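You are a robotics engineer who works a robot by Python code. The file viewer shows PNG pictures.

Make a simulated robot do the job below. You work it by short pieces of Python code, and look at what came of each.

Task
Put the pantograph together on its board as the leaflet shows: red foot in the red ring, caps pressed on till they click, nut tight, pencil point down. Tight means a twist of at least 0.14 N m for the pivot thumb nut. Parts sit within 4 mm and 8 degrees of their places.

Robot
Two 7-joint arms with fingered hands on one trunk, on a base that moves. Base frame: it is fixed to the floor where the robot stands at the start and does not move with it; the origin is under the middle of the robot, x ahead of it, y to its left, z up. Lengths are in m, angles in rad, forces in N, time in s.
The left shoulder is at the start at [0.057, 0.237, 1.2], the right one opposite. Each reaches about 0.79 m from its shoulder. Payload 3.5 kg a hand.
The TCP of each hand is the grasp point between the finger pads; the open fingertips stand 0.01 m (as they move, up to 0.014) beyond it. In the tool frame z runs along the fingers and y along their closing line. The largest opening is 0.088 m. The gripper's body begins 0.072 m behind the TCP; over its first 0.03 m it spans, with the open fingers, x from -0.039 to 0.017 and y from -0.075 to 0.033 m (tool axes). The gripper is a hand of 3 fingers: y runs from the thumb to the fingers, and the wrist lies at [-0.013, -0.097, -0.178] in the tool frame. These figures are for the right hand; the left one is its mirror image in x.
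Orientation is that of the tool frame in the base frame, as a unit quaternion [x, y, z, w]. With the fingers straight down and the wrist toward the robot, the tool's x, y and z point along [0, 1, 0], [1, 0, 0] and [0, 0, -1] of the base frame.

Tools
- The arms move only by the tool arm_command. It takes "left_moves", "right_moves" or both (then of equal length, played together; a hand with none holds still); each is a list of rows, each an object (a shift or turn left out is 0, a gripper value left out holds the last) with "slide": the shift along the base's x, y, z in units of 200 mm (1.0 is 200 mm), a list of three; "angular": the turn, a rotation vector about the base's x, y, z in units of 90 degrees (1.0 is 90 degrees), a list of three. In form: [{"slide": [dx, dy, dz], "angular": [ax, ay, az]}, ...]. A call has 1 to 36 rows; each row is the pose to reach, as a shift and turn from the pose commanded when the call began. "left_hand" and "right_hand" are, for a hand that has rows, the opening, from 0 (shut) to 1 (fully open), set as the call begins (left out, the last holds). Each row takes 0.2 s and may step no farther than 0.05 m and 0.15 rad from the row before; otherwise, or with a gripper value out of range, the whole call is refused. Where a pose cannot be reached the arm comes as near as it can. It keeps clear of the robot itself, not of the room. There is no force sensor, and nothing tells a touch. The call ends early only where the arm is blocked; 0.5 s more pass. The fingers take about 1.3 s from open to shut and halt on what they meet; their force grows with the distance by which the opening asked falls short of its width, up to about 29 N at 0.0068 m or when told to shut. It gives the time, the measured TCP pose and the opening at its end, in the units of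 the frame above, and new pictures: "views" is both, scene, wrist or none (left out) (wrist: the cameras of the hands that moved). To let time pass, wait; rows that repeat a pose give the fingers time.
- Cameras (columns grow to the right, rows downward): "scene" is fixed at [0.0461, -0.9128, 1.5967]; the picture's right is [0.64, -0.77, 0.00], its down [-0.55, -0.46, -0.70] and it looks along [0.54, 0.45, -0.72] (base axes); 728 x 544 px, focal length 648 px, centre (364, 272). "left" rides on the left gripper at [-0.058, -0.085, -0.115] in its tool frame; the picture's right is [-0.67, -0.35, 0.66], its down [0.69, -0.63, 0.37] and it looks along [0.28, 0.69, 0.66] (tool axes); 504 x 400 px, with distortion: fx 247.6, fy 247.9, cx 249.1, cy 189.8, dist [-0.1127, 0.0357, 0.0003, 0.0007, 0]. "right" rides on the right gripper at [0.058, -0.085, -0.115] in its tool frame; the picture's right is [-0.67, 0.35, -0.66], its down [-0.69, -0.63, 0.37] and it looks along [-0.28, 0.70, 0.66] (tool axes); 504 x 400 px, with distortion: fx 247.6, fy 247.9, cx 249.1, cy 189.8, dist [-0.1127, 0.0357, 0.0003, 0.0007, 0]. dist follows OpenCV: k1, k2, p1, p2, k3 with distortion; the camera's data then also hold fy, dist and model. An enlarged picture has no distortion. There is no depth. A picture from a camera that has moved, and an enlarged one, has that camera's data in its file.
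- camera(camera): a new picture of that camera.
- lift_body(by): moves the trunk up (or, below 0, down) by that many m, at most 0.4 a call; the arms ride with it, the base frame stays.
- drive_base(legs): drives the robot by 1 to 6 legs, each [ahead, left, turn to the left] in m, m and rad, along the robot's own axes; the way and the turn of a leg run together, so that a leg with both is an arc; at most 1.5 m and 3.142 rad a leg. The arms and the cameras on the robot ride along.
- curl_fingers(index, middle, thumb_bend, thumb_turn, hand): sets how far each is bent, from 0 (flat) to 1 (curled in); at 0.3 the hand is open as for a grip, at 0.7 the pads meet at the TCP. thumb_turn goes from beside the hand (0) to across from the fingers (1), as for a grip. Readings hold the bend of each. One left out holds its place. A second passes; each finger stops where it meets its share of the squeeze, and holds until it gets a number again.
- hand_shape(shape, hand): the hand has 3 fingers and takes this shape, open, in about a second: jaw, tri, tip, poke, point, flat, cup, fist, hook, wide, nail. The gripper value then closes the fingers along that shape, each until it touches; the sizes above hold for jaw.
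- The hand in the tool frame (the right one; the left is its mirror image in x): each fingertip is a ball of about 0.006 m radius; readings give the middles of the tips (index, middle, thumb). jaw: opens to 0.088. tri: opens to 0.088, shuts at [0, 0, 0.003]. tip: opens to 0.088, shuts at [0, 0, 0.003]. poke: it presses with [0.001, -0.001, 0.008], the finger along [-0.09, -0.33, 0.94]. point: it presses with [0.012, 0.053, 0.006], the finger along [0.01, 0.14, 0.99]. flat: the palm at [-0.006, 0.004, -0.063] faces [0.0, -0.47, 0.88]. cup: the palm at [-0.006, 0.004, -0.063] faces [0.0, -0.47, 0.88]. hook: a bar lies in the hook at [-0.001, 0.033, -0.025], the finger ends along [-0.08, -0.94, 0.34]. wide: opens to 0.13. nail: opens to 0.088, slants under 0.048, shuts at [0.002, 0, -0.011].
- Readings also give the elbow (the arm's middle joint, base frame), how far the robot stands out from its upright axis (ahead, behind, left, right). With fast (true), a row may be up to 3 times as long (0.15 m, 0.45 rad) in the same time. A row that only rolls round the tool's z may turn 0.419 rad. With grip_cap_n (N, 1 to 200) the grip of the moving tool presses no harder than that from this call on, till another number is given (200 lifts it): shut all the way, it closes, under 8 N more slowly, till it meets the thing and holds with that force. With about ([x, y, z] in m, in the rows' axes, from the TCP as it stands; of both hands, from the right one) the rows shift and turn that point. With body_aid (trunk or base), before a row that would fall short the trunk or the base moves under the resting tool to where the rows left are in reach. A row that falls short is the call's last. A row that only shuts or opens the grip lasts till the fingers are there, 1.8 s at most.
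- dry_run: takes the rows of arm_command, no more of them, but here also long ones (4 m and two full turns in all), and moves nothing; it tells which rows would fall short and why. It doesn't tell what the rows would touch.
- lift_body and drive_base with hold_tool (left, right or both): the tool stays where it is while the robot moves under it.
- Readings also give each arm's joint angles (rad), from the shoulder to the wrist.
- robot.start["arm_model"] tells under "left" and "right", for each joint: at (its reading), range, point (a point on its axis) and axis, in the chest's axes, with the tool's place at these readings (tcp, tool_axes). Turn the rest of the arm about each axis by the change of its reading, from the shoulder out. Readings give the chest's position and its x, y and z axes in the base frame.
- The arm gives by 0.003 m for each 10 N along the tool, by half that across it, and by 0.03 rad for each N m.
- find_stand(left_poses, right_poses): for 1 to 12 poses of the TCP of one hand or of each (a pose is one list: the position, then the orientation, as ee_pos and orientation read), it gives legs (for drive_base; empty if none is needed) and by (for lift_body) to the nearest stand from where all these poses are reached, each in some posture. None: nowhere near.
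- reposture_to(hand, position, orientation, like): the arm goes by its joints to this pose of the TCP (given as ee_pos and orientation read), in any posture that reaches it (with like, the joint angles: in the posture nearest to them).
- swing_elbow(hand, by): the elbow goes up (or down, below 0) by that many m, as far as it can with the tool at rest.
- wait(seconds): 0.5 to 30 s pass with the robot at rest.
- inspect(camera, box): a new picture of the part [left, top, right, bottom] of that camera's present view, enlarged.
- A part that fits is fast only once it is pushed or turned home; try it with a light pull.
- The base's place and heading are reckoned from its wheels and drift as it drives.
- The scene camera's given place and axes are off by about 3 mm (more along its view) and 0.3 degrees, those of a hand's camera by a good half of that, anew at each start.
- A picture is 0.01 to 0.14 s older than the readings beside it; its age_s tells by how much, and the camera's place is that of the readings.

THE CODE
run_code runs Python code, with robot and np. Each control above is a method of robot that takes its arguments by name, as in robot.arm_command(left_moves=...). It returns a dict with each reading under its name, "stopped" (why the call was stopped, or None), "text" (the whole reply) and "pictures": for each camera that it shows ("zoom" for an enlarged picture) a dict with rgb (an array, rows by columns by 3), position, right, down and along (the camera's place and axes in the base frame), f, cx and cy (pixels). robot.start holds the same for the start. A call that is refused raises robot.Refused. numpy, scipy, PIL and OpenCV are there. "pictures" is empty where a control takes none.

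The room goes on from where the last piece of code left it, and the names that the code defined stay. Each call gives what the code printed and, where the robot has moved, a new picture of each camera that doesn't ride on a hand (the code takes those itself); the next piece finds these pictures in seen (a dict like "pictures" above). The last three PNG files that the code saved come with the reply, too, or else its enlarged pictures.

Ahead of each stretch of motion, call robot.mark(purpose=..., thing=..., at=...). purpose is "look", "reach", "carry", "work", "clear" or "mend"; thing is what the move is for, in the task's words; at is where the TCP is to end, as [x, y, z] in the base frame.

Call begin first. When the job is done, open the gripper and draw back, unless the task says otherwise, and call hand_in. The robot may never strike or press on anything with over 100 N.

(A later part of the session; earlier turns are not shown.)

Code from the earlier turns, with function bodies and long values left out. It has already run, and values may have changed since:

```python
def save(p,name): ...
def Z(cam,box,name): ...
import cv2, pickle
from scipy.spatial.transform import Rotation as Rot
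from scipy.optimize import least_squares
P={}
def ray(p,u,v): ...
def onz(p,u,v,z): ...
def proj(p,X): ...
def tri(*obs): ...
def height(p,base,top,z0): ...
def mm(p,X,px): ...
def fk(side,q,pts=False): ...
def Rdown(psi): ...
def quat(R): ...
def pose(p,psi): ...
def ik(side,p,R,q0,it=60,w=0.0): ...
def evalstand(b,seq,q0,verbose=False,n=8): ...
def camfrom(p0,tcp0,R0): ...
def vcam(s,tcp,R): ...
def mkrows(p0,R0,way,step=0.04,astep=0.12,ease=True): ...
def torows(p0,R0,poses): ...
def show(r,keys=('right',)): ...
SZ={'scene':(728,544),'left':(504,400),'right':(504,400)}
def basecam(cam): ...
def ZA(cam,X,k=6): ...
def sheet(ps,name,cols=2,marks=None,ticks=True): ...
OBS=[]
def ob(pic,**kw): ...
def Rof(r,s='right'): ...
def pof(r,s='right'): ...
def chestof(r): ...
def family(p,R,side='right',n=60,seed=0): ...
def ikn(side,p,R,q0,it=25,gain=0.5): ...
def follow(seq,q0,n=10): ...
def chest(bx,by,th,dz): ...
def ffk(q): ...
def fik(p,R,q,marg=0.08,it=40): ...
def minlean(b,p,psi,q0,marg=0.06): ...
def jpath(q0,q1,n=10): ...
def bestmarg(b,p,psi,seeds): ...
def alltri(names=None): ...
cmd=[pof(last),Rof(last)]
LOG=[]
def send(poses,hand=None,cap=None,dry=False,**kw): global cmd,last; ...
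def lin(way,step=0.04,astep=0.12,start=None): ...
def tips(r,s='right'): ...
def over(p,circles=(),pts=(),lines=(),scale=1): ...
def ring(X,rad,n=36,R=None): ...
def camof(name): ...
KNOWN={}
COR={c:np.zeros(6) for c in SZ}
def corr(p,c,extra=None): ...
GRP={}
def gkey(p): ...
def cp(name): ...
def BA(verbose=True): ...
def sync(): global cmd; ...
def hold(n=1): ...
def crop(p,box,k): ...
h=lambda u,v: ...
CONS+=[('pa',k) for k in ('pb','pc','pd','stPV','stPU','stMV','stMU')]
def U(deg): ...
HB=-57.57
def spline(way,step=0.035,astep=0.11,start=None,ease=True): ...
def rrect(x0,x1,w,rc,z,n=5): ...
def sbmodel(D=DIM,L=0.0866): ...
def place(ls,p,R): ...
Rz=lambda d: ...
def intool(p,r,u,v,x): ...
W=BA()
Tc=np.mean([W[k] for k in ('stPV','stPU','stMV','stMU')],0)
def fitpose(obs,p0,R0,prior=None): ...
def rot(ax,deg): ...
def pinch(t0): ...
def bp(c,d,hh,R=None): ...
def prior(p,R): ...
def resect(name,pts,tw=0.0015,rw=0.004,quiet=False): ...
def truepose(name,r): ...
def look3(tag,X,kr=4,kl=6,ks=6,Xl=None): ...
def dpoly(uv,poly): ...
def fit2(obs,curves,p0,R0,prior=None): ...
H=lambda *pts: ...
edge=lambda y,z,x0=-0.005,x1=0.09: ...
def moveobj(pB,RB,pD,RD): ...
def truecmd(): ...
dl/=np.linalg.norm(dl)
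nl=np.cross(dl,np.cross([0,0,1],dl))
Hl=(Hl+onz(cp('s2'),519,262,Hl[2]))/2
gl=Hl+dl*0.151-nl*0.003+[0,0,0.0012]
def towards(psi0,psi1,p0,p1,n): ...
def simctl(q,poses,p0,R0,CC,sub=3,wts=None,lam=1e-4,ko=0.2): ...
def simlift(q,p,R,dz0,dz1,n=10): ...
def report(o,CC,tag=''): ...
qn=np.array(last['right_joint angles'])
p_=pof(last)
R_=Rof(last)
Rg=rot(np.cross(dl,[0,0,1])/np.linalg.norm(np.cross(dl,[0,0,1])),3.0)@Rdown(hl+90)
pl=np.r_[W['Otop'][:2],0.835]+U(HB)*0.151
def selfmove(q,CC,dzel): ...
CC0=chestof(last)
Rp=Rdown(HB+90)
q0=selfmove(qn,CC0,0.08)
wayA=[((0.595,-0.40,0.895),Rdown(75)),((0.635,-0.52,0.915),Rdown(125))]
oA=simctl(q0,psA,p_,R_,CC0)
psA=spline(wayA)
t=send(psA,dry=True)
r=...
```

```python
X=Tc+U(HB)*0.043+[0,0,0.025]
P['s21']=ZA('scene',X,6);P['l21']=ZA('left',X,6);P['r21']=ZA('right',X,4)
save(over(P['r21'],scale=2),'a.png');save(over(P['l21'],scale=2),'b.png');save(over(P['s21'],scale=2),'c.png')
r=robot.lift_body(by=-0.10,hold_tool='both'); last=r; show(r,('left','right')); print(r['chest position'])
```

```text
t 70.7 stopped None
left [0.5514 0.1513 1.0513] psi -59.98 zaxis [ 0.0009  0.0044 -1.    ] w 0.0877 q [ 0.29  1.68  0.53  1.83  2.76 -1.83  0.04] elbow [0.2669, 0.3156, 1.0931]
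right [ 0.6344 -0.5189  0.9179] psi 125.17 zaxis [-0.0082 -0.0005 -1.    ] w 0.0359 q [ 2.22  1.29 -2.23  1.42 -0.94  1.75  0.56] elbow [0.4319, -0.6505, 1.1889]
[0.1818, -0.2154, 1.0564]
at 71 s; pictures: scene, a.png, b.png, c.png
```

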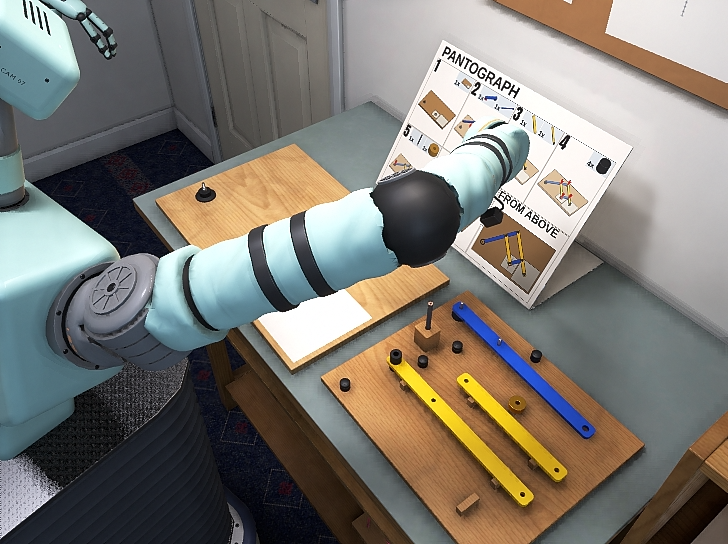

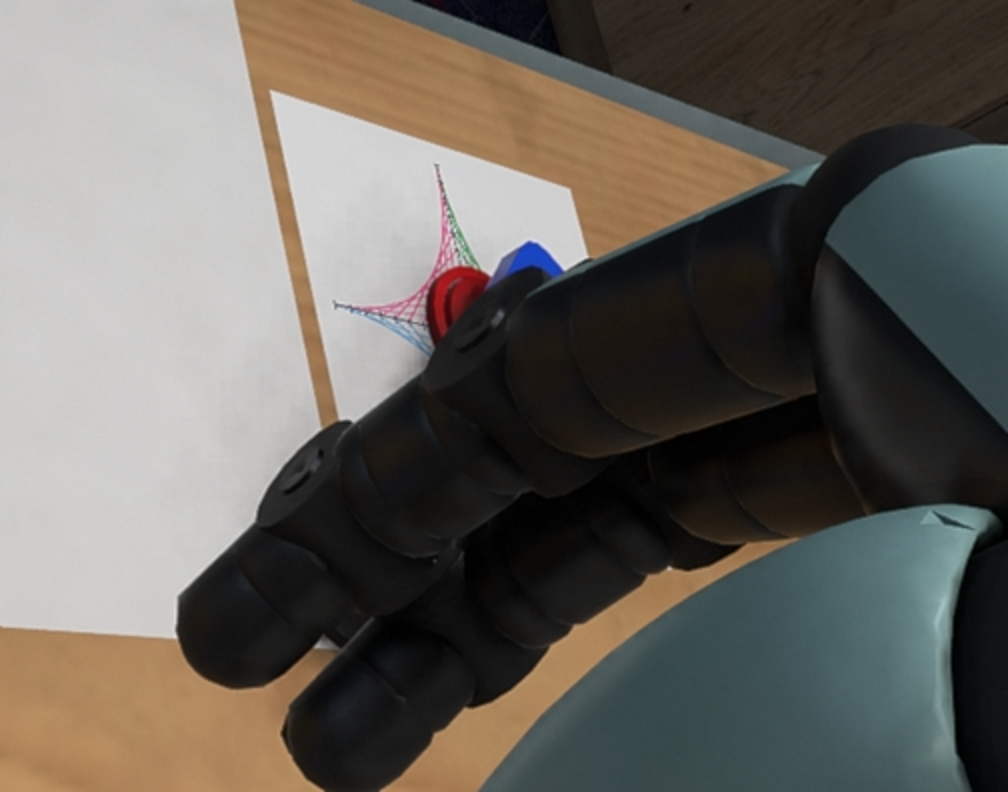

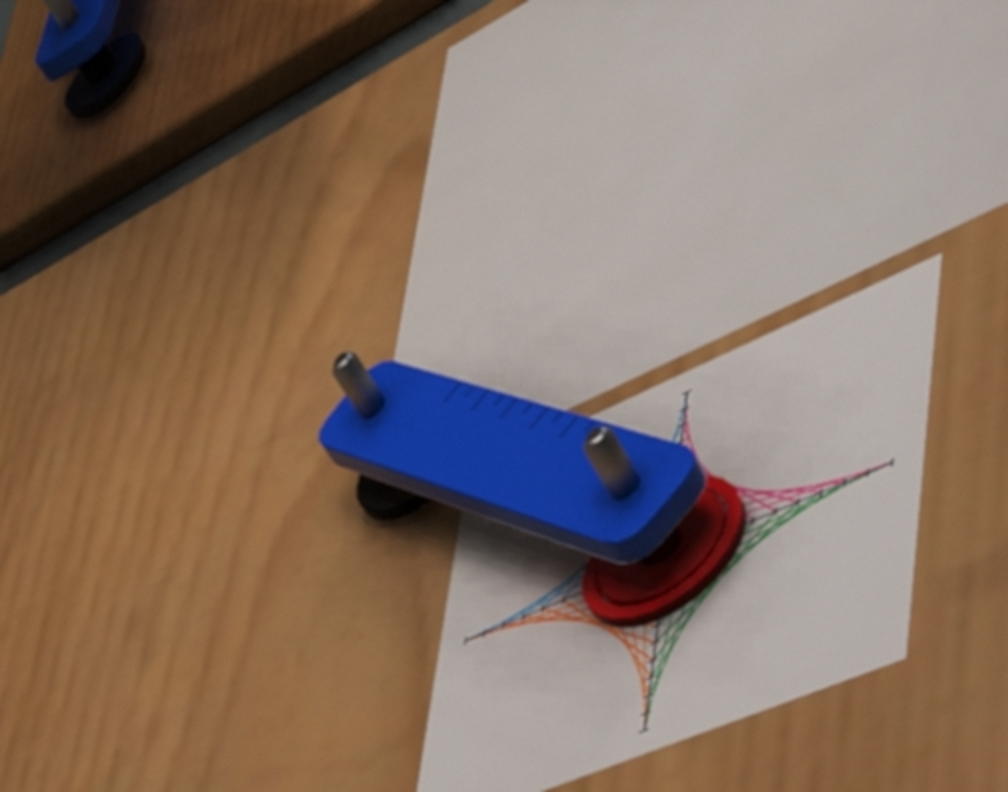

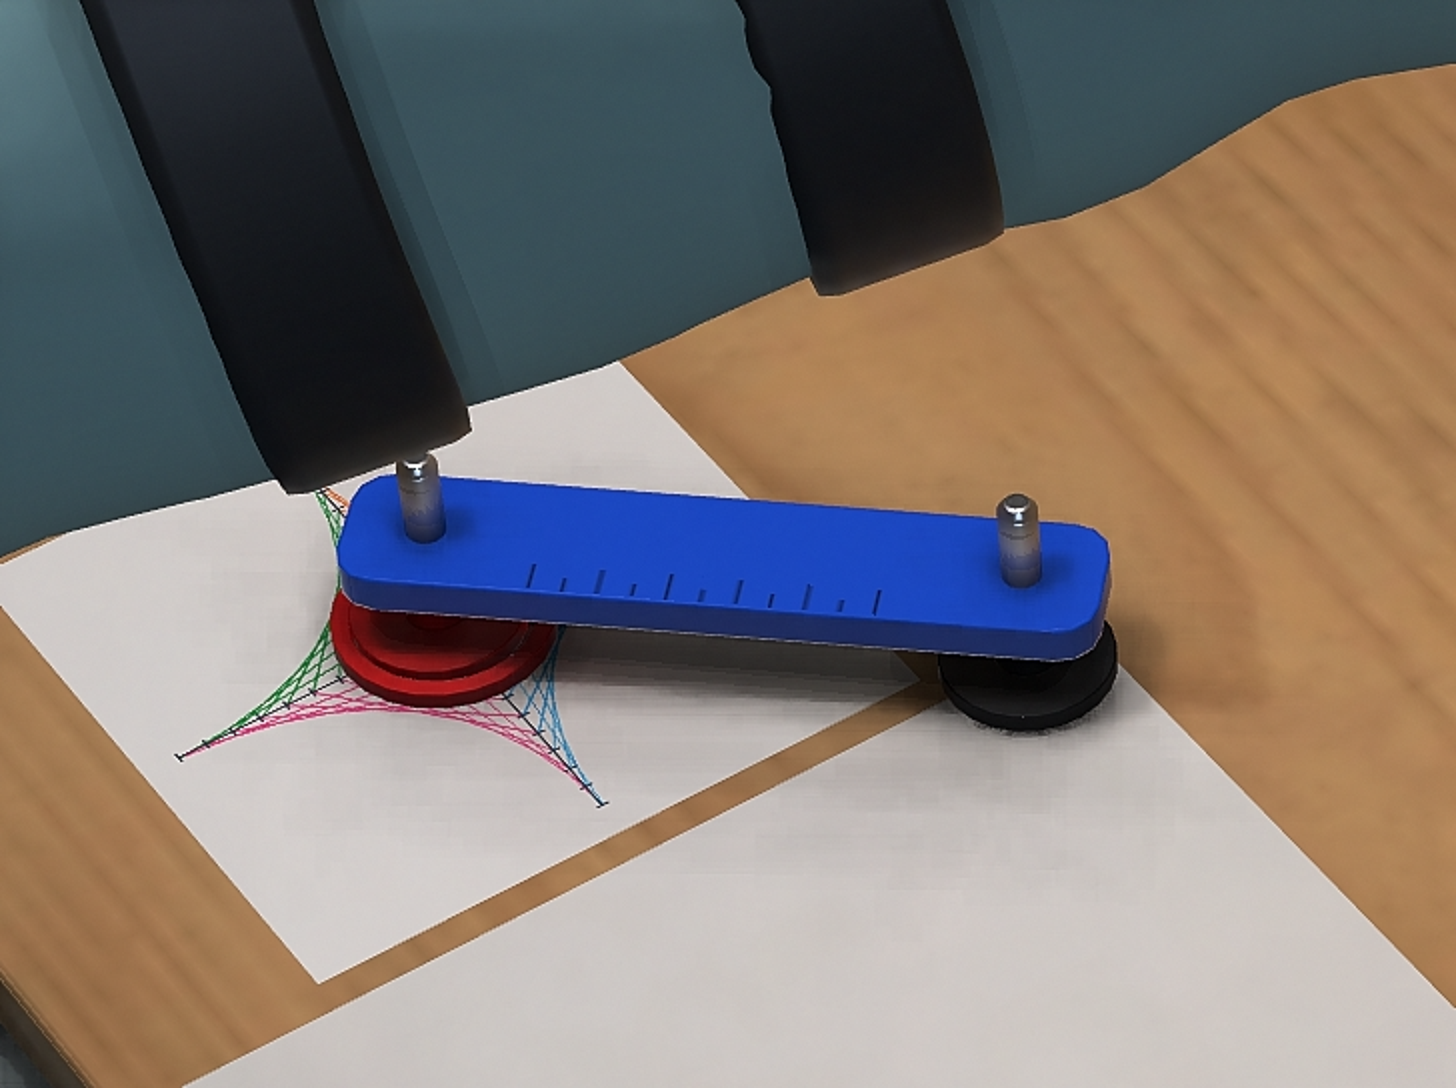

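```python
resect('l21',dict(stPU=h(466,640),stPV=h(644,731),stMU=h(893,462),stMV=h(687,392),pd=h(906,658),pc=h(942,254)),tw=0.0005)
Tp,e=tri((cp('l21'),*h(596,435)),(cp('s21'),*h(416,458))); Cp,e2_=tri((cp('l21'),*h(343,360)),(cp('s21'),*h(1017,502)))
print(Tp,e,Cp,e2_,np.linalg.norm(Tp-Cp),np.degrees(np.arctan2(*(Cp-Tp)[[1,0]])))
W['Tp']=Tp;W['Cp']=Cp
sync()
wayB=[((0.66,-0.62,0.90),Rdown(152)),(gl+[0,0.005,0.04],Rg),(gl,Rg)]
way2=[(gl+[0,0,0.05],Rg),((0.655,-0.66,0.92),Rdown(155)),((0.65,-0.42,0.92),Rdown(100)),(pl+[0,-0.01,0.04],Rp),(pl,Rp)]
send(lin(wayB+way2,step=0.06,astep=0.15),dry=True)
o=simctl(last['right_joint angles'],lin(wayB+way2),*cmd,chestof(last)); report(o,chestof(last))
```

```text
resect [ 0.5  0.1  0.1 -0.6 -0.3  0.6  0.1  0.5 -0.   0.1 -0.2 -0.6] [ 0.  -0.1  0. ] [ 0.05  0.08 -0.04]
[ 0.5483 -0.2783  0.8295] [0.0001, 0.0001] [ 0.5964 -0.3502  0.8296] [0.0002, 0.0002] 0.08648794158164197 -56.235230921096985
26 right hand would fall short: row 25, 26 (row 25: joint 3, 7 at its end (1 is at the shoulder); short by 0.008 m and 0.07 rad; another posture of the arm reaches the last pose; with body_aid the robot looks for a place from which the rows are in reach)
right fingertips at the last pose, as now bent (base frame): [[0.704, -0.156, 0.832], [0.712, -0.168, 0.832], [0.666, -0.186, 0.832]]
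 end [ 2.53  0.31 -2.49  1.69  0.97 -0.18  2.07] maxerr 0.002 minmarg [0.31 0.71 0.   0.67 1.45 0.41 0.14] maxstep 1.03 elbow z min 1.09
at 71 s; pictures: scene
```

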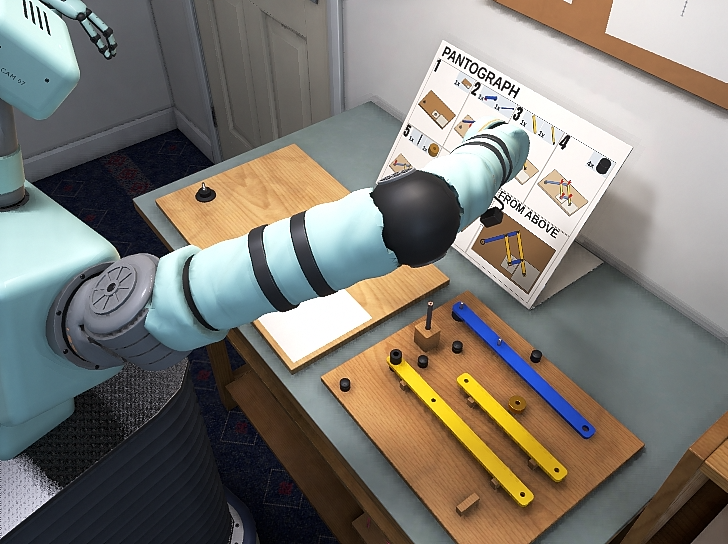

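```python
psB=spline([((0.66,-0.62,0.90),Rdown(152)),(gl+[0,0.003,0.05],Rg,0.03),(gl+[0,0,0.022],Rg,0.014)])
r=send(psB,hand=0.40)
P['r22']=robot.camera(camera='right')['pictures']['right']
def lbmodel():
    ls=[rrect(-0.012,0.2598+0.012,0.011,0.006,-0.006),rrect(-0.012,0.2598+0.012,0.011,0.006,0),ring((0,0,0),0.005)]
    for x in (0.1732,0.2598): ls+=[ring((x,0,0),0.003),ring((x,0,0.014),0.0015)]
    ls+=[ring((0.2598,0,-0.02),0.0127)]
    return ls
Rl=np.array([dl,np.cross(nl,dl),nl]).T
ls=place(lbmodel(),Hl,Rl); cs=[(t,0.006) for t in tips(last)]
P['r22a']=ZA('right',gl,3); P['s22']=ZA('scene',gl,6)
save(over(cp('r22'),cs,lines=ls,scale=2),'a.png');save(over(cp('r22a'),cs,lines=ls,scale=2),'b.png');save(over(cp('s22'),cs,lines=ls,scale=2),'c.png')
```

```text
t 73.9 stopped None
right [ 0.6437 -0.6986  0.8267] psi 165.94 zaxis [ 0.0131  0.0482 -0.9987] w 0.035 q [ 1.8   1.14 -2.19  0.77 -1.56  2.29 -0.83] elbow [0.4723, -0.6396, 1.0979]
  err mm [ 0.4  3.4 -0.1] deg [-0.14 -0.02  0.21]
at 74 s; pictures: scene, a.png, b.png, c.png
```

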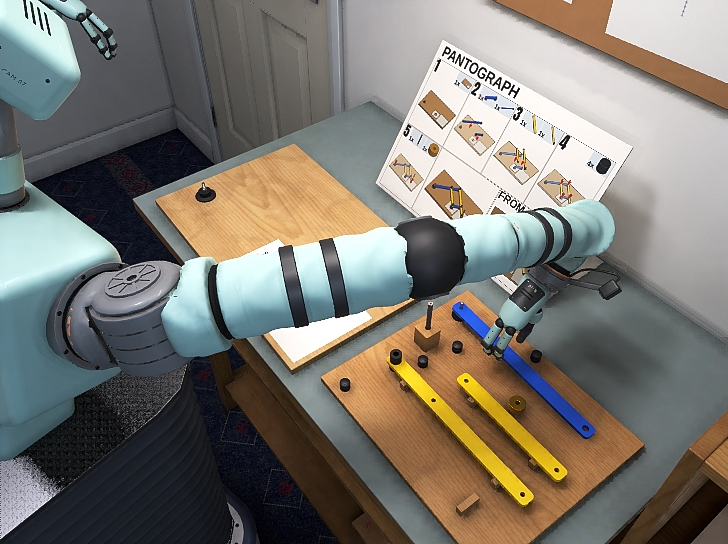

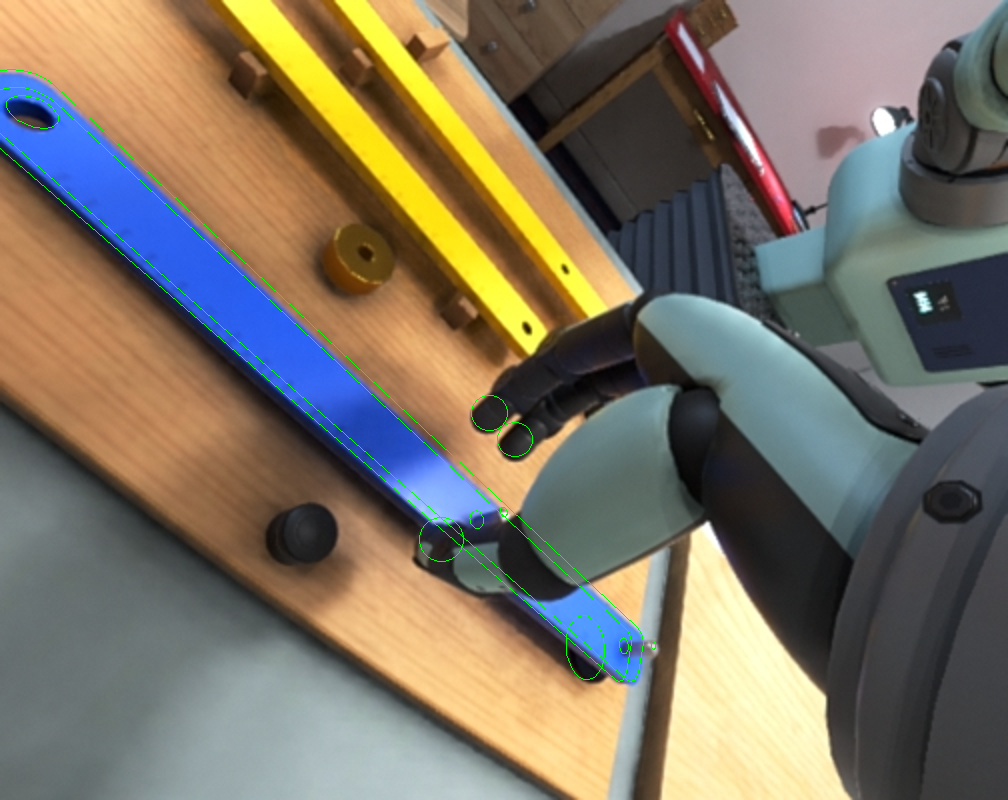

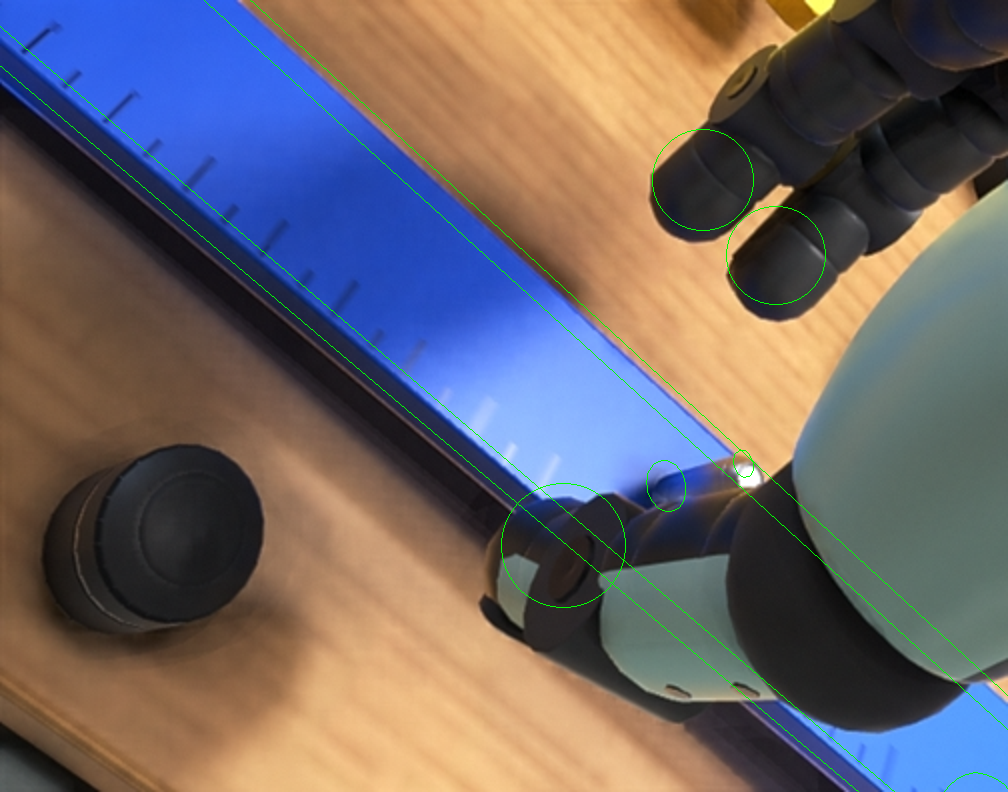

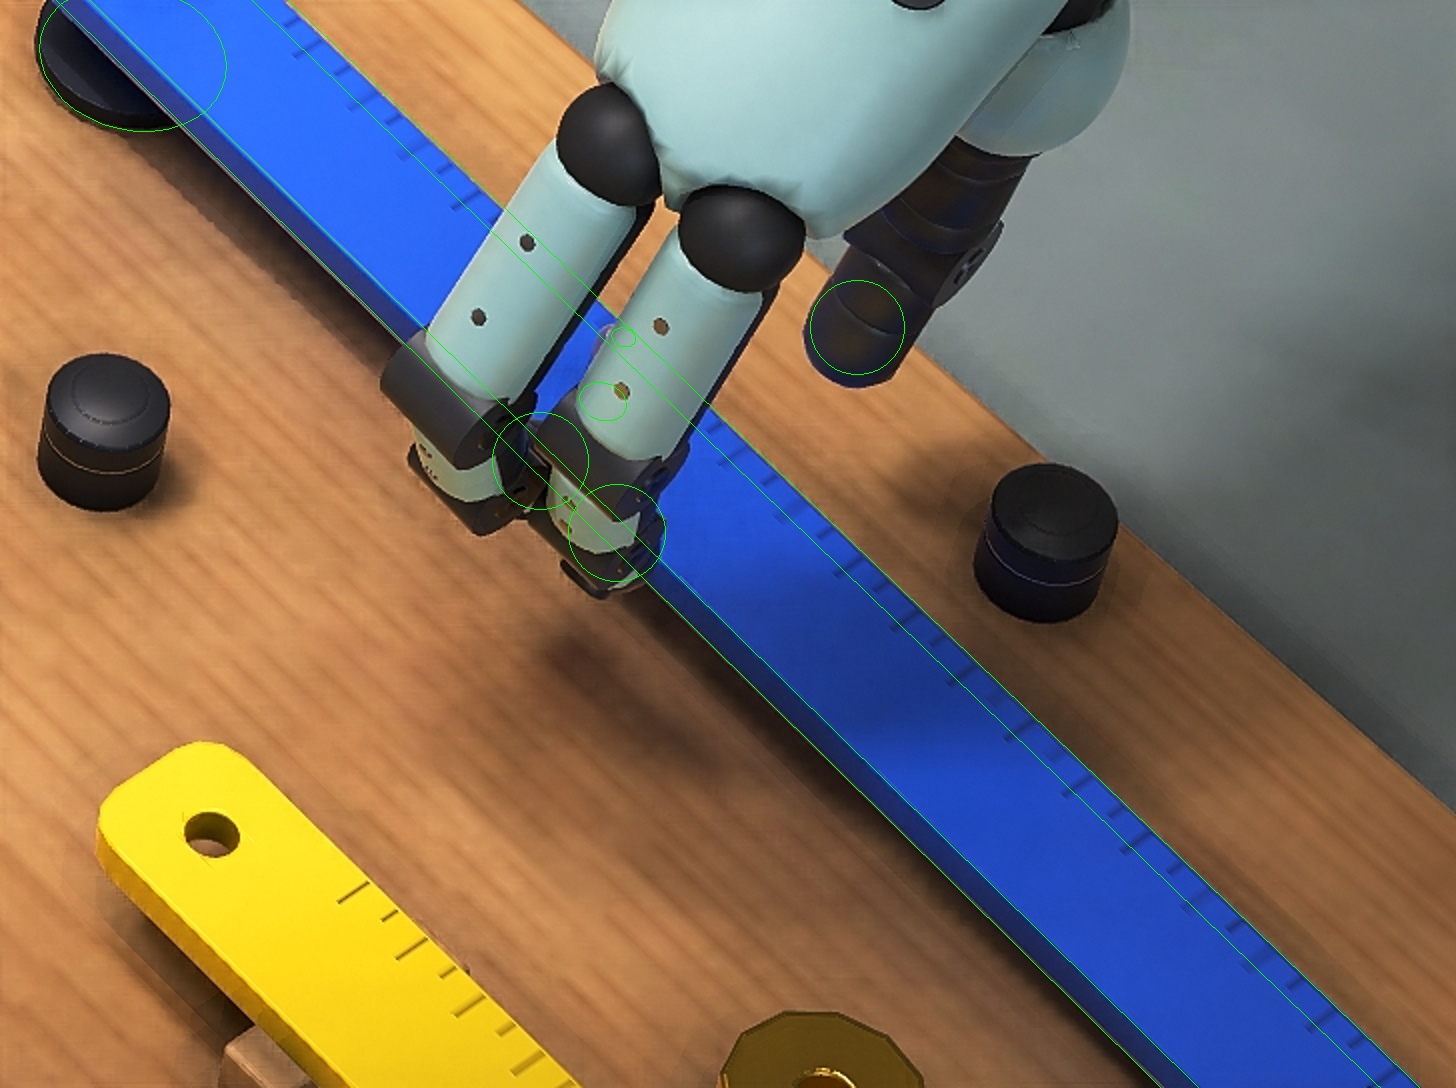

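```python
pairs=[('r3',LOG[0]),('r4a',LOG[2]),('r5',LOG[3]),('r7',LOG[5]),('r8',LOG[7]),('r9',LOG[8]),('r10',LOG[9]),('r11',LOG[10]),('r12',LOG[12]),('r14',LOG[14]),('r16',LOG[15]),('r17',LOG[16]),('r18',LOG[17]),('r19',LOG[18]),('r22',last)]
ts=[];rs=[]
for nm,r_ in pairs:
    p=P[nm];R=Rof(r_);M=np.array([p['right'],p['down'],p['along']]).T
    ts.append(R.T@(p['position']-pof(r_)));rs.append(Rot.from_matrix(R.T@M))
mR=Rot.concatenate(rs).mean(); ts=np.array(ts)
for (nm,_),t,r_ in zip(pairs,ts,rs): print(nm,((t-ts.mean(0))*1000).round(1),np.degrees((mR.inv()*r_).as_rotvec()).round(2))
print(ts.mean(0))
```

```text
r3 [ 1.4 -0.3 -0.3] [ 0.04 -0.07 -0.02]
r4a [ 1.3 -0.9  0.5] [ 0.    0.02 -0.1 ]
r5 [ 0.1  0.4 -0.5] [-0.14 -0.02 -0.04]
r7 [-0.1 -1.1  0.6] [-0.09  0.05  0.02]
r8 [-1.3 -1.   0.7] [0.02 0.02 0.02]
r9 [ 0.8 -0.7  0.5] [-0.12 -0.02 -0.01]
r10 [1.5 0.9 0.6] [-0.12  0.1   0.13]
r11 [ 1.3 -0.2 -0.6] [-0.19  0.01  0.13]
r12 [-1.   0.6 -0.4] [ 0.09 -0.04  0.02]
r14 [-1.   0.  -0.3] [-0.01  0.01 -0.01]
r16 [-0.6  1.  -0.7] [ 0.09  0.05 -0.02]
r17 [ 0.2  0.8 -1.3] [ 0.13 -0.02 -0.12]
r18 [-1.2  0.8  0.6] [ 0.17 -0.15 -0.04]
r19 [-0.7  0.5 -0.7] [0.1  0.03 0.04]
r22 [-0.7 -0.9  1.3] [0.03 0.03 0.02]
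[ 0.0583 -0.0846 -0.1159]
at 74 s; pictures: none, as the robot has not moved
```

```python
MT=ts.mean(0);MR=mR.as_matrix()
def truepose(name,r=None):
    b=cp(name); Mb=np.array([b['right'],b['down'],b['along']]).T; c=COR['right']
    M=Mb@cv2.Rodrigues(np.array(c[3:]))[0].T; pos=b['position']-M@c[:3]
    R=M@MR.T; return pos-R@MT,R
P['r22b']=ZA('right',Hl,6);P['r22c']=ZA('right',W['lbB'],6);P['r22d']=ZA('right',(W['sy1']+W['lyC'])/2,6);P['r22e']=ZA('right',(0.58,-0.754,0.803),6)
sheet([P['r22b'],P['r22c'],P['r22d'],P['r22e']],'a.png')
pt,Rt=truepose('r22'); print(pt,pof(last),cmd[0])
```

```text
a.png tile 504 396
[ 0.6446 -0.6981  0.8255] [ 0.6437 -0.6986  0.8267] [ 0.6433 -0.702   0.8268]
at 74 s; pictures: a.png
```

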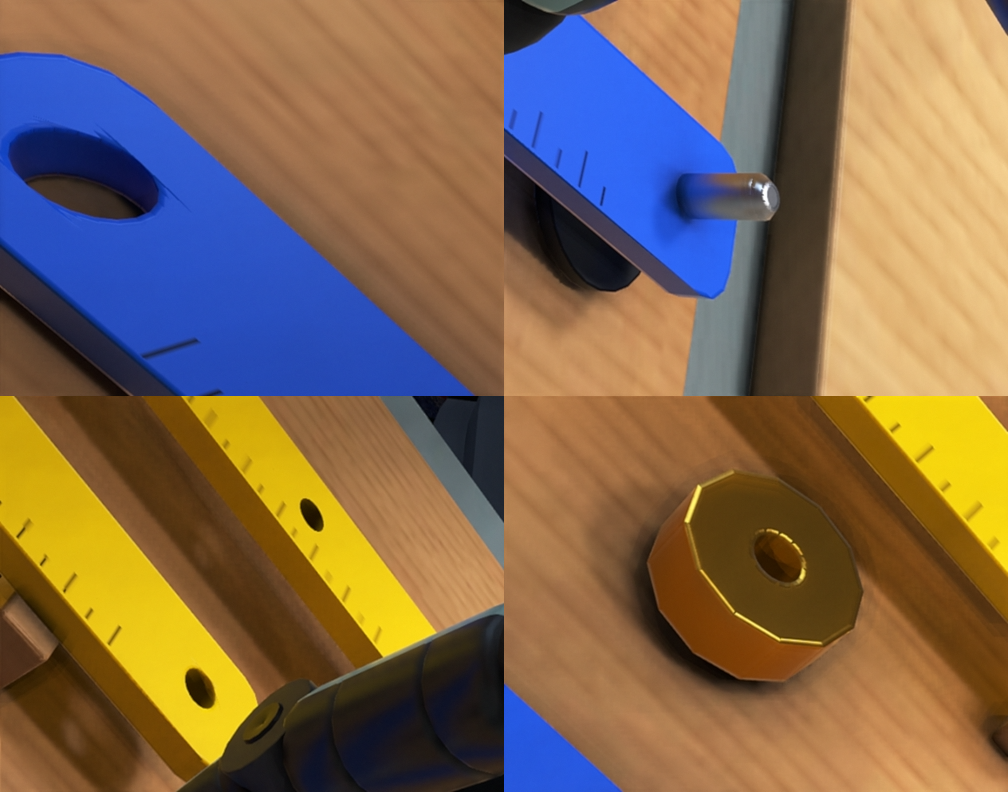

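```python
ob('r22b',lbH=(84,172)); ob('s2',lbH=(519,262)); ob('r22c',lbB=(773.5-504,197.5)); ob('r22d',sy1=(200,688-396),lyC=(312.5,515-396)); ob('r22e',nut=(780-504,557-396)); ob('s2',nut=(108,107)); ob('r22a',lbA=h(751,475))
ob('r12',stMV=h(511,90),stPU=h(826,136)); ob('r14',stMV=h(448,128),stPU=h(762,167),pa=h(868,37)); ob('r16',stPV=h(371,45),pa=h(760,44)); ob('r17',stPV=h(418,21),pa=h(815,37),stPU=h(863,427))
ob('r21',pc=h(270,89),pd=h(571,188),stMU=h(437,165),stMV=h(335,305)); ob('r11',stMV=h(106,667),pb=h(362,282)); ob('r10',stPU=h(185,413),pb=h(537,438))
KNOWN={k:(v[0],0.0012) for k,v in KNOWN.items()}
import inspect as _i
Wold=dict(W)
src_sig=(0.0005,0.0018)
def BA(verbose=True):
    names=sorted(k for k in set(o[1] for o in OBS) if k in KNOWN or len(set(gkey(P[o[0]]) for o in OBS if o[1]==k))>1)
    obs=[o for o in OBS if o[1] in names]
    groups=sorted(set(gkey(P[o[0]]) for o in obs if camof(o[0])!='scene'))
    X0=[KNOWN[k][0] if k in KNOWN else tri(*[(P[a],u,v) for a,n,u,v in obs if n==k])[0] for k in names]
    cams=list(SZ); n0=18+6*len(groups)
    pics=sorted(set(o[0] for o in obs)); 
    idx={a:[(names.index(n),u,v) for b,n,u,v in obs if b==a] for a in pics}
    def f(x,det=False):
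        X=x[n0:].reshape(-1,3); res=[]; D=[]
        for a in pics:
            c=cams.index(camof(a)); g=None if c==0 else x[18+6*groups.index(gkey(P[a])):][:6]
            p=corr(P[a],x[6*c:6*c+6],g); ii=[i for i,_,_ in idx[a]]; uv=np.array([[u,v] for _,u,v in idx[a]])
            e=proj(p,X[ii])-uv; sg=np.array([4.0 if names[i].startswith('tip') else 0.8 for i in ii])[:,None]; res.append((e/sg).ravel())
            if det: D+= [(a,names[i],ee.round(1)) for i,ee in zip(ii,e) if np.abs(ee).max()>1.8]
        if det: return D
        res.append(x[:6]/np.array([.004,.004,.006,.006,.006,.006]))
        for c in (1,2): res.append(x[6*c:6*c+6]/np.array([.0015,.0015,.002,.003,.003,.003]))
        res.append((x[18:n0].reshape(-1,6)/np.array([src_sig[0]]*3+[src_sig[1]]*3)).ravel())
        for k,(Xk,s) in KNOWN.items():
            if k in names: res.append((X[names.index(k)]-Xk)/s)
        for a,b in CONS:
            if a in names and b in names: res.append([(X[names.index(a),2]-X[names.index(b),2])/0.0001])
        return np.concatenate(res)
    s=least_squares(f,np.r_[np.zeros(n0),np.ravel(X0)],x_scale=1e-3)
    for c in range(3): COR[cams[c]]=s.x[6*c:6*c+6]
    for i,g in enumerate(groups): GRP[g]=s.x[18+6*i:24+6*i]
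    Wn={k:s.x[n0+3*i:n0+3*i+3] for i,k in enumerate(names)}
    if verbose:
        print('cost',round(2*s.cost,1),'n',len(s.fun)-len(s.x),f(s.x,True))
        for c in cams: print(c,(COR[c][:3]*1000).round(1),np.degrees(COR[c][3:]).round(2))
        print('group rms',(s.x[18:n0].reshape(-1,6).std(0)*[1e3,1e3,1e3,57.3,57.3,57.3]).round(2))
        for k in names:
            if not k.startswith('tip'): print(k,Wn[k],((Wn[k]-Wold[k])*1000).round(1) if k in Wold else '')
    return Wn
W.update(BA())
Tc=np.mean([W[k] for k in ('stPV','stPU','stMV','stMU')],0); ZB=Tc[2]; print(Tc)
pt,Rt=truepose('r22'); print(pt)
dl=W['lbB']-[0,0,0]-W['lbA']; 
Hl=W['lbH']; dl=(W['lbB']-nl*0.014-Hl); print(np.linalg.norm(dl)); dl/=np.linalg.norm(dl); nl=np.cross(dl,np.cross([0,0,1],dl));nl/=np.linalg.norm(nl); Rl=np.array([dl,np.cross(nl,dl),nl]).T; print(dl)
ls=place(lbmodel(),Hl,Rl); cs=[(pt+Rt@np.array(t),0.006) for t in last['right_fingertips']]
save(over(cp('r22a'),cs,lines=ls,scale=2),'b.png');save(over(cp('s22'),cs,lines=ls,scale=2),'c.png')
```

```text
cost 38.7 n 126 []
scene [ 0.4  0.8 -2.5] [ 0.01  0.04 -0.04]
left [-0.4 -0.7  0.3] [0.12 0.1  0.01]
right [-0.8 -1.2  1.3] [ 0.04  0.03 -0.03]
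group rms [0.26 0.19 0.1  0.04 0.04 0.02]
Osh [ 0.6063 -0.0452  0.8098] [0.7 0.8 0.4]
Otop [ 0.6062 -0.0451  0.8284] [0.7 0.8 0.4]
lbA [ 0.6488 -0.6811  0.8224] [0.6 0.2 0.8]
lbB [ 0.6701 -0.5971  0.8271] [0.5 0.3 0.9]
lbH [ 0.6075 -0.8482  0.7992] 
lyB [ 0.4596 -0.8313  0.8123] [1.1 0.2 0.1]
lyC [ 0.5011 -0.6629  0.8123] [1.  0.4 0.1]
lyP [ 0.5221 -0.5786  0.8278] [0.9 0.3 0.3]
nut [ 0.5781 -0.7554  0.8066] 
pa [ 0.6099 -0.2417  0.7956] [0.9 0.8 0.1]
pb [ 0.586  -0.3388  0.7956] [1.  0.8 0.1]
pc [ 0.4891 -0.3151  0.7956] [0.9 0.7 0.1]
pd [ 0.513  -0.2177  0.7956] [0.8 0.7 0.2]
pen [ 0.593  -0.5858  0.8839] [0.9 0.4 0.3]
sbC [ 0.408  -0.7467  0.8263] [ 1.   0.3 -0. ]
sbT [ 0.4285 -0.6625  0.8263] [ 1.   0.3 -0. ]
stMU [ 0.5067 -0.2676  0.7956] [0.9 0.7 0.1]
stMV [ 0.5389 -0.3209  0.7956] [0.9 0.7 0.1]
stPU [ 0.5919 -0.2887  0.7956] [0.9 0.8 0.1]
stPV [ 0.5599 -0.2357  0.7956] [0.8 0.7 0.1]
sy1 [ 0.5589 -0.6802  0.8123] [1.1 0.3 0.1]
sy2 [ 0.5173 -0.8485  0.8123] [1.1 0.2 0.1]
trayFar [ 0.7294 -0.5734  0.7907] [0.4 0.1 1.2]
[ 0.5494 -0.2782  0.7956]
[ 0.6445 -0.6982  0.8253]
0.2599191751258074
[0.2415 0.9689 0.0538]
at 74 s; pictures: b.png, c.png
```

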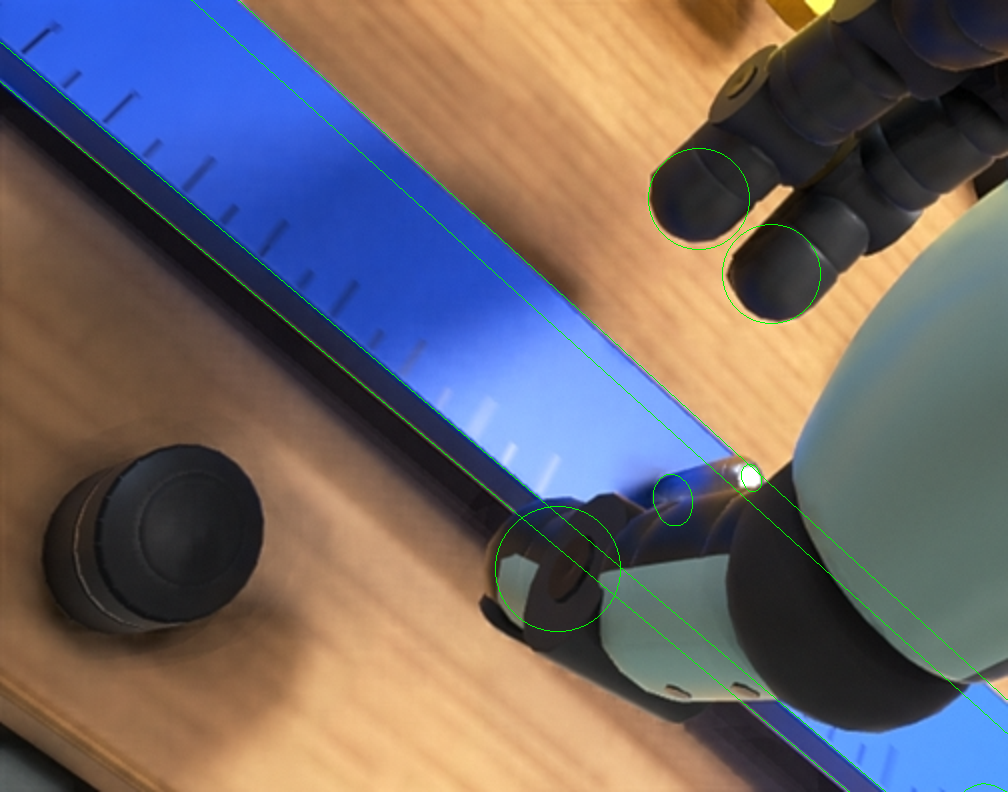

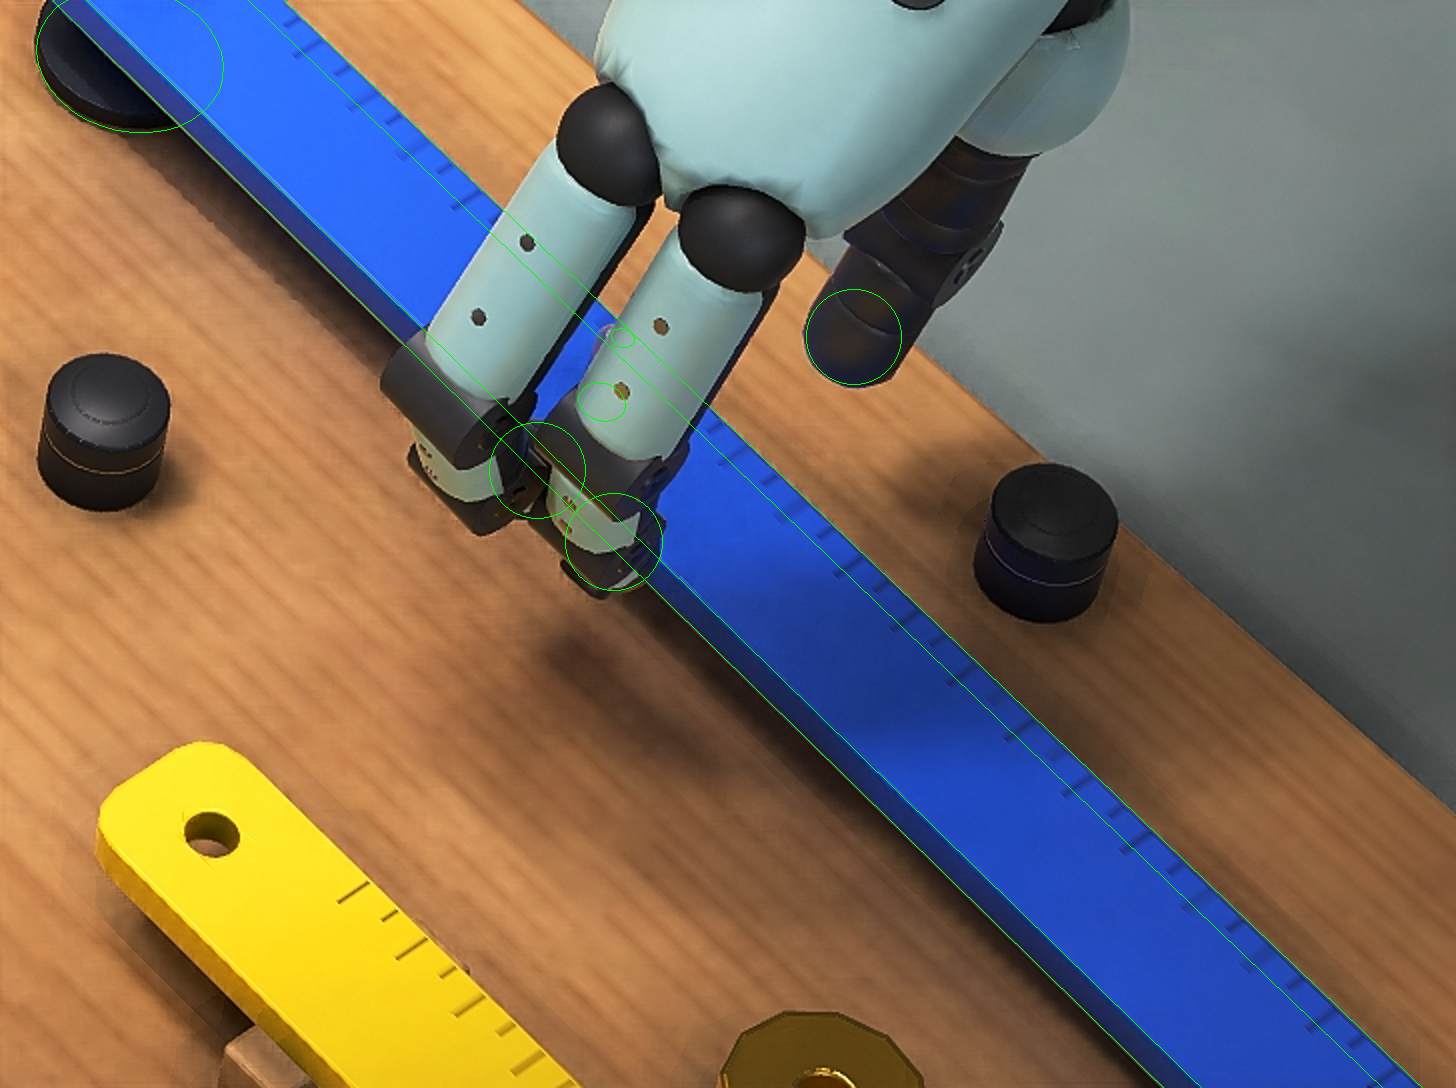

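```python
def tp():
    P['r_']=robot.camera(camera='right')['pictures']['right']; return truepose('r_')
def sync():
    global cmd
    cmd=list(tp())
def go(poses,**kw):
    r=send(poses,**kw); p,R=tp(); print('  true',p,'err mm',((p-cmd[0])*1000).round(1),'deg',np.degrees(Rot.from_matrix(R@cmd[1].T).as_rotvec()).round(2),'tips',np.array(r['right_fingertips']).tolist()); return r
sync()
Rg=np.array([-dl,np.cross(-nl,-dl),-nl]).T
gl=Hl+dl*0.151-nl*0.002+Rg[:,1]*0.001; print(gl,np.linalg.det(Rg))
r=go(lin([(gl+nl*0.008,Rg,0.008),(gl,Rg,0.004)]))
P['s23']=ZA('scene',gl,6); P['r23']=ZA('right',gl,3)
pt,Rt=tp(); cs=[(pt+Rt@np.array(t),0.006) for t in last['right_fingertips']]
save(over(cp('r23'),cs,lines=ls,scale=2),'b.png');save(over(cp('s23'),cs,lines=ls,scale=1),'c.png')
```

```text
[ 0.643  -0.7015  0.8053] 0.9999999999999997
t 74.9 stopped None
right [ 0.6422 -0.7058  0.8065] psi 165.94 zaxis [ 0.0153  0.0551 -0.9984] w 0.035 q [ 1.73  1.11 -2.18  0.7  -1.54  2.27 -0.87] elbow [0.4783, -0.6352, 1.0816]
  err mm [-0.8 -4.3  1.2] deg [ 0.16 -0.13 -0.07]
  true [ 0.6443 -0.7044  0.806 ] err mm [ 1.3 -2.9  0.7] deg [ 0.25 -0.07 -0.09] tips [[0.0049, 0.0233, 0.0027], [-0.0087, 0.0233, 0.0032], [-0.0003, -0.0239, 0.0026]]
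at 75 s; pictures: scene, b.png, c.png
```

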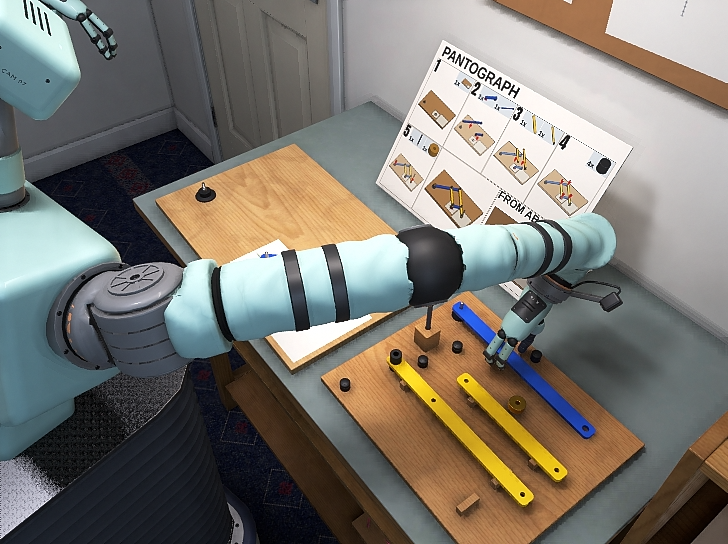

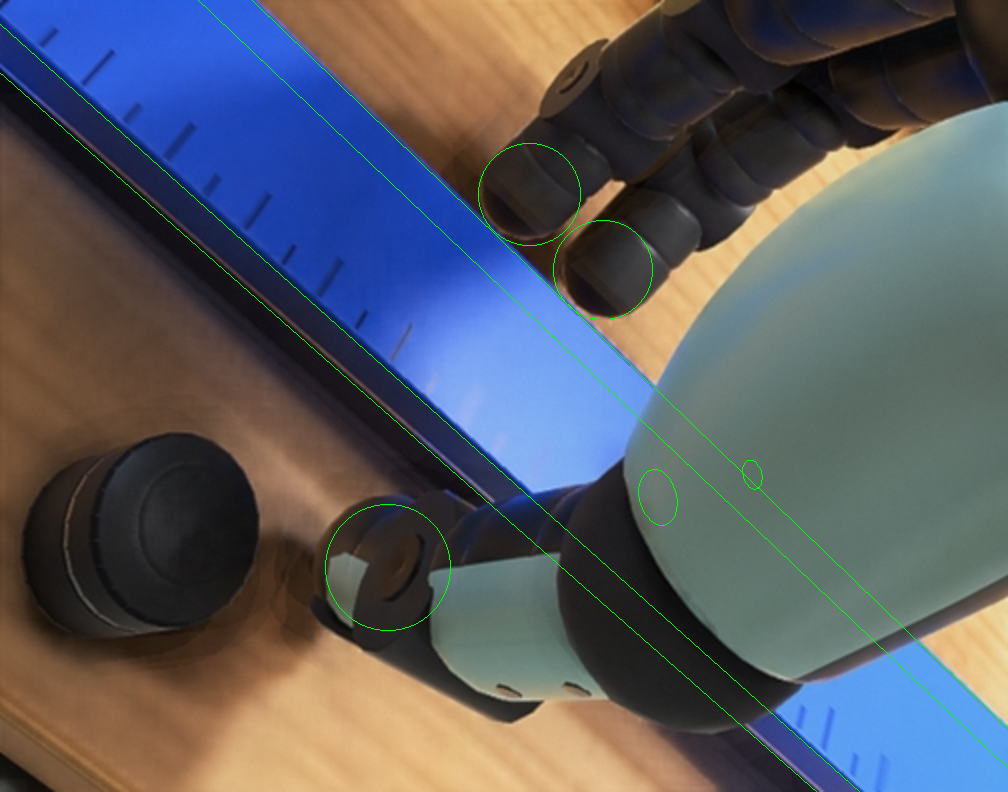

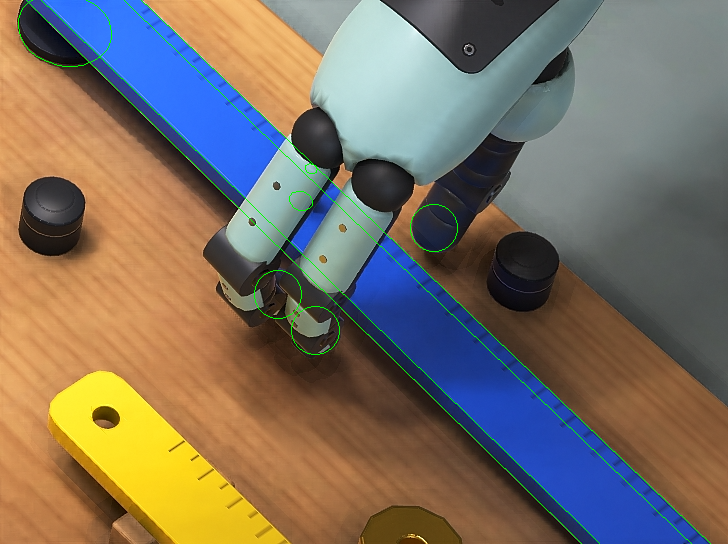

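```python
r=go(hold(1),hand=0.0,cap=7)
robot.mark(purpose='carry',thing='long blue bar',at=(pl-[0,0,0.021]).tolist())
r=go(lin([(cmd[0]+[0,0,0.02],cmd[1])],step=0.007))
P['r24b']=ZA('right',Hl+[0,0,0.02],5);P['r24c']=ZA('right',W['lbB']+[0,0,0.02],6); P['s24b']=ZA('scene',Hl+[0,0,0.02],6);P['s24c']=ZA('scene',W['lbB']+[0,0,0.02]-dl*0.03,6)
ls=place(lbmodel(),Hl+[0,0,0.02],Rl)
sheet([over(cp('r24b'),lines=ls),over(cp('r24c'),lines=ls)],'a.png');sheet([over(cp('s24b'),lines=ls),over(cp('s24c'),lines=ls)],'b.png')
```

```text
t 76.3 stopped None
right [ 0.6421 -0.7058  0.8066] psi 165.94 zaxis [ 0.0153  0.0551 -0.9984] w 0.0186 q [ 1.74  1.11 -2.18  0.7  -1.54  2.27 -0.86] elbow [0.4783, -0.6352, 1.0816]
  err mm [-0.9 -4.3  1.3] deg [ 0.16 -0.13 -0.07]
  true [ 0.6442 -0.7044  0.8061] err mm [ 1.2 -2.9  0.8] deg [ 0.22 -0.09 -0.07] tips [[0.0043, 0.0159, 0.0036], [-0.009, 0.016, 0.0029], [-0.0009, -0.0141, 0.0022]]
t 77.4 stopped None
right [ 0.6427 -0.7053  0.8268] psi 165.94 zaxis [ 0.0153  0.0551 -0.9984] w 0.0185 q [ 1.79  1.14 -2.2   0.75 -1.56  2.31 -0.87] elbow [0.4729, -0.6402, 1.0956]
  err mm [-0.3 -3.8  1.5] deg [ 0.16 -0.13 -0.07]
  true [ 0.6426 -0.7042  0.8266] err mm [-0.4 -2.7  1.3] deg [ 0.12 -0.12 -0.02] tips [[0.0043, 0.0159, 0.0036], [-0.0106, 0.0169, 0.0027], [-0.0002, -0.0144, 0.0017]]
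a.png tile 504 396
b.png tile 728 544
at 77 s; pictures: scene, a.png, b.png
```

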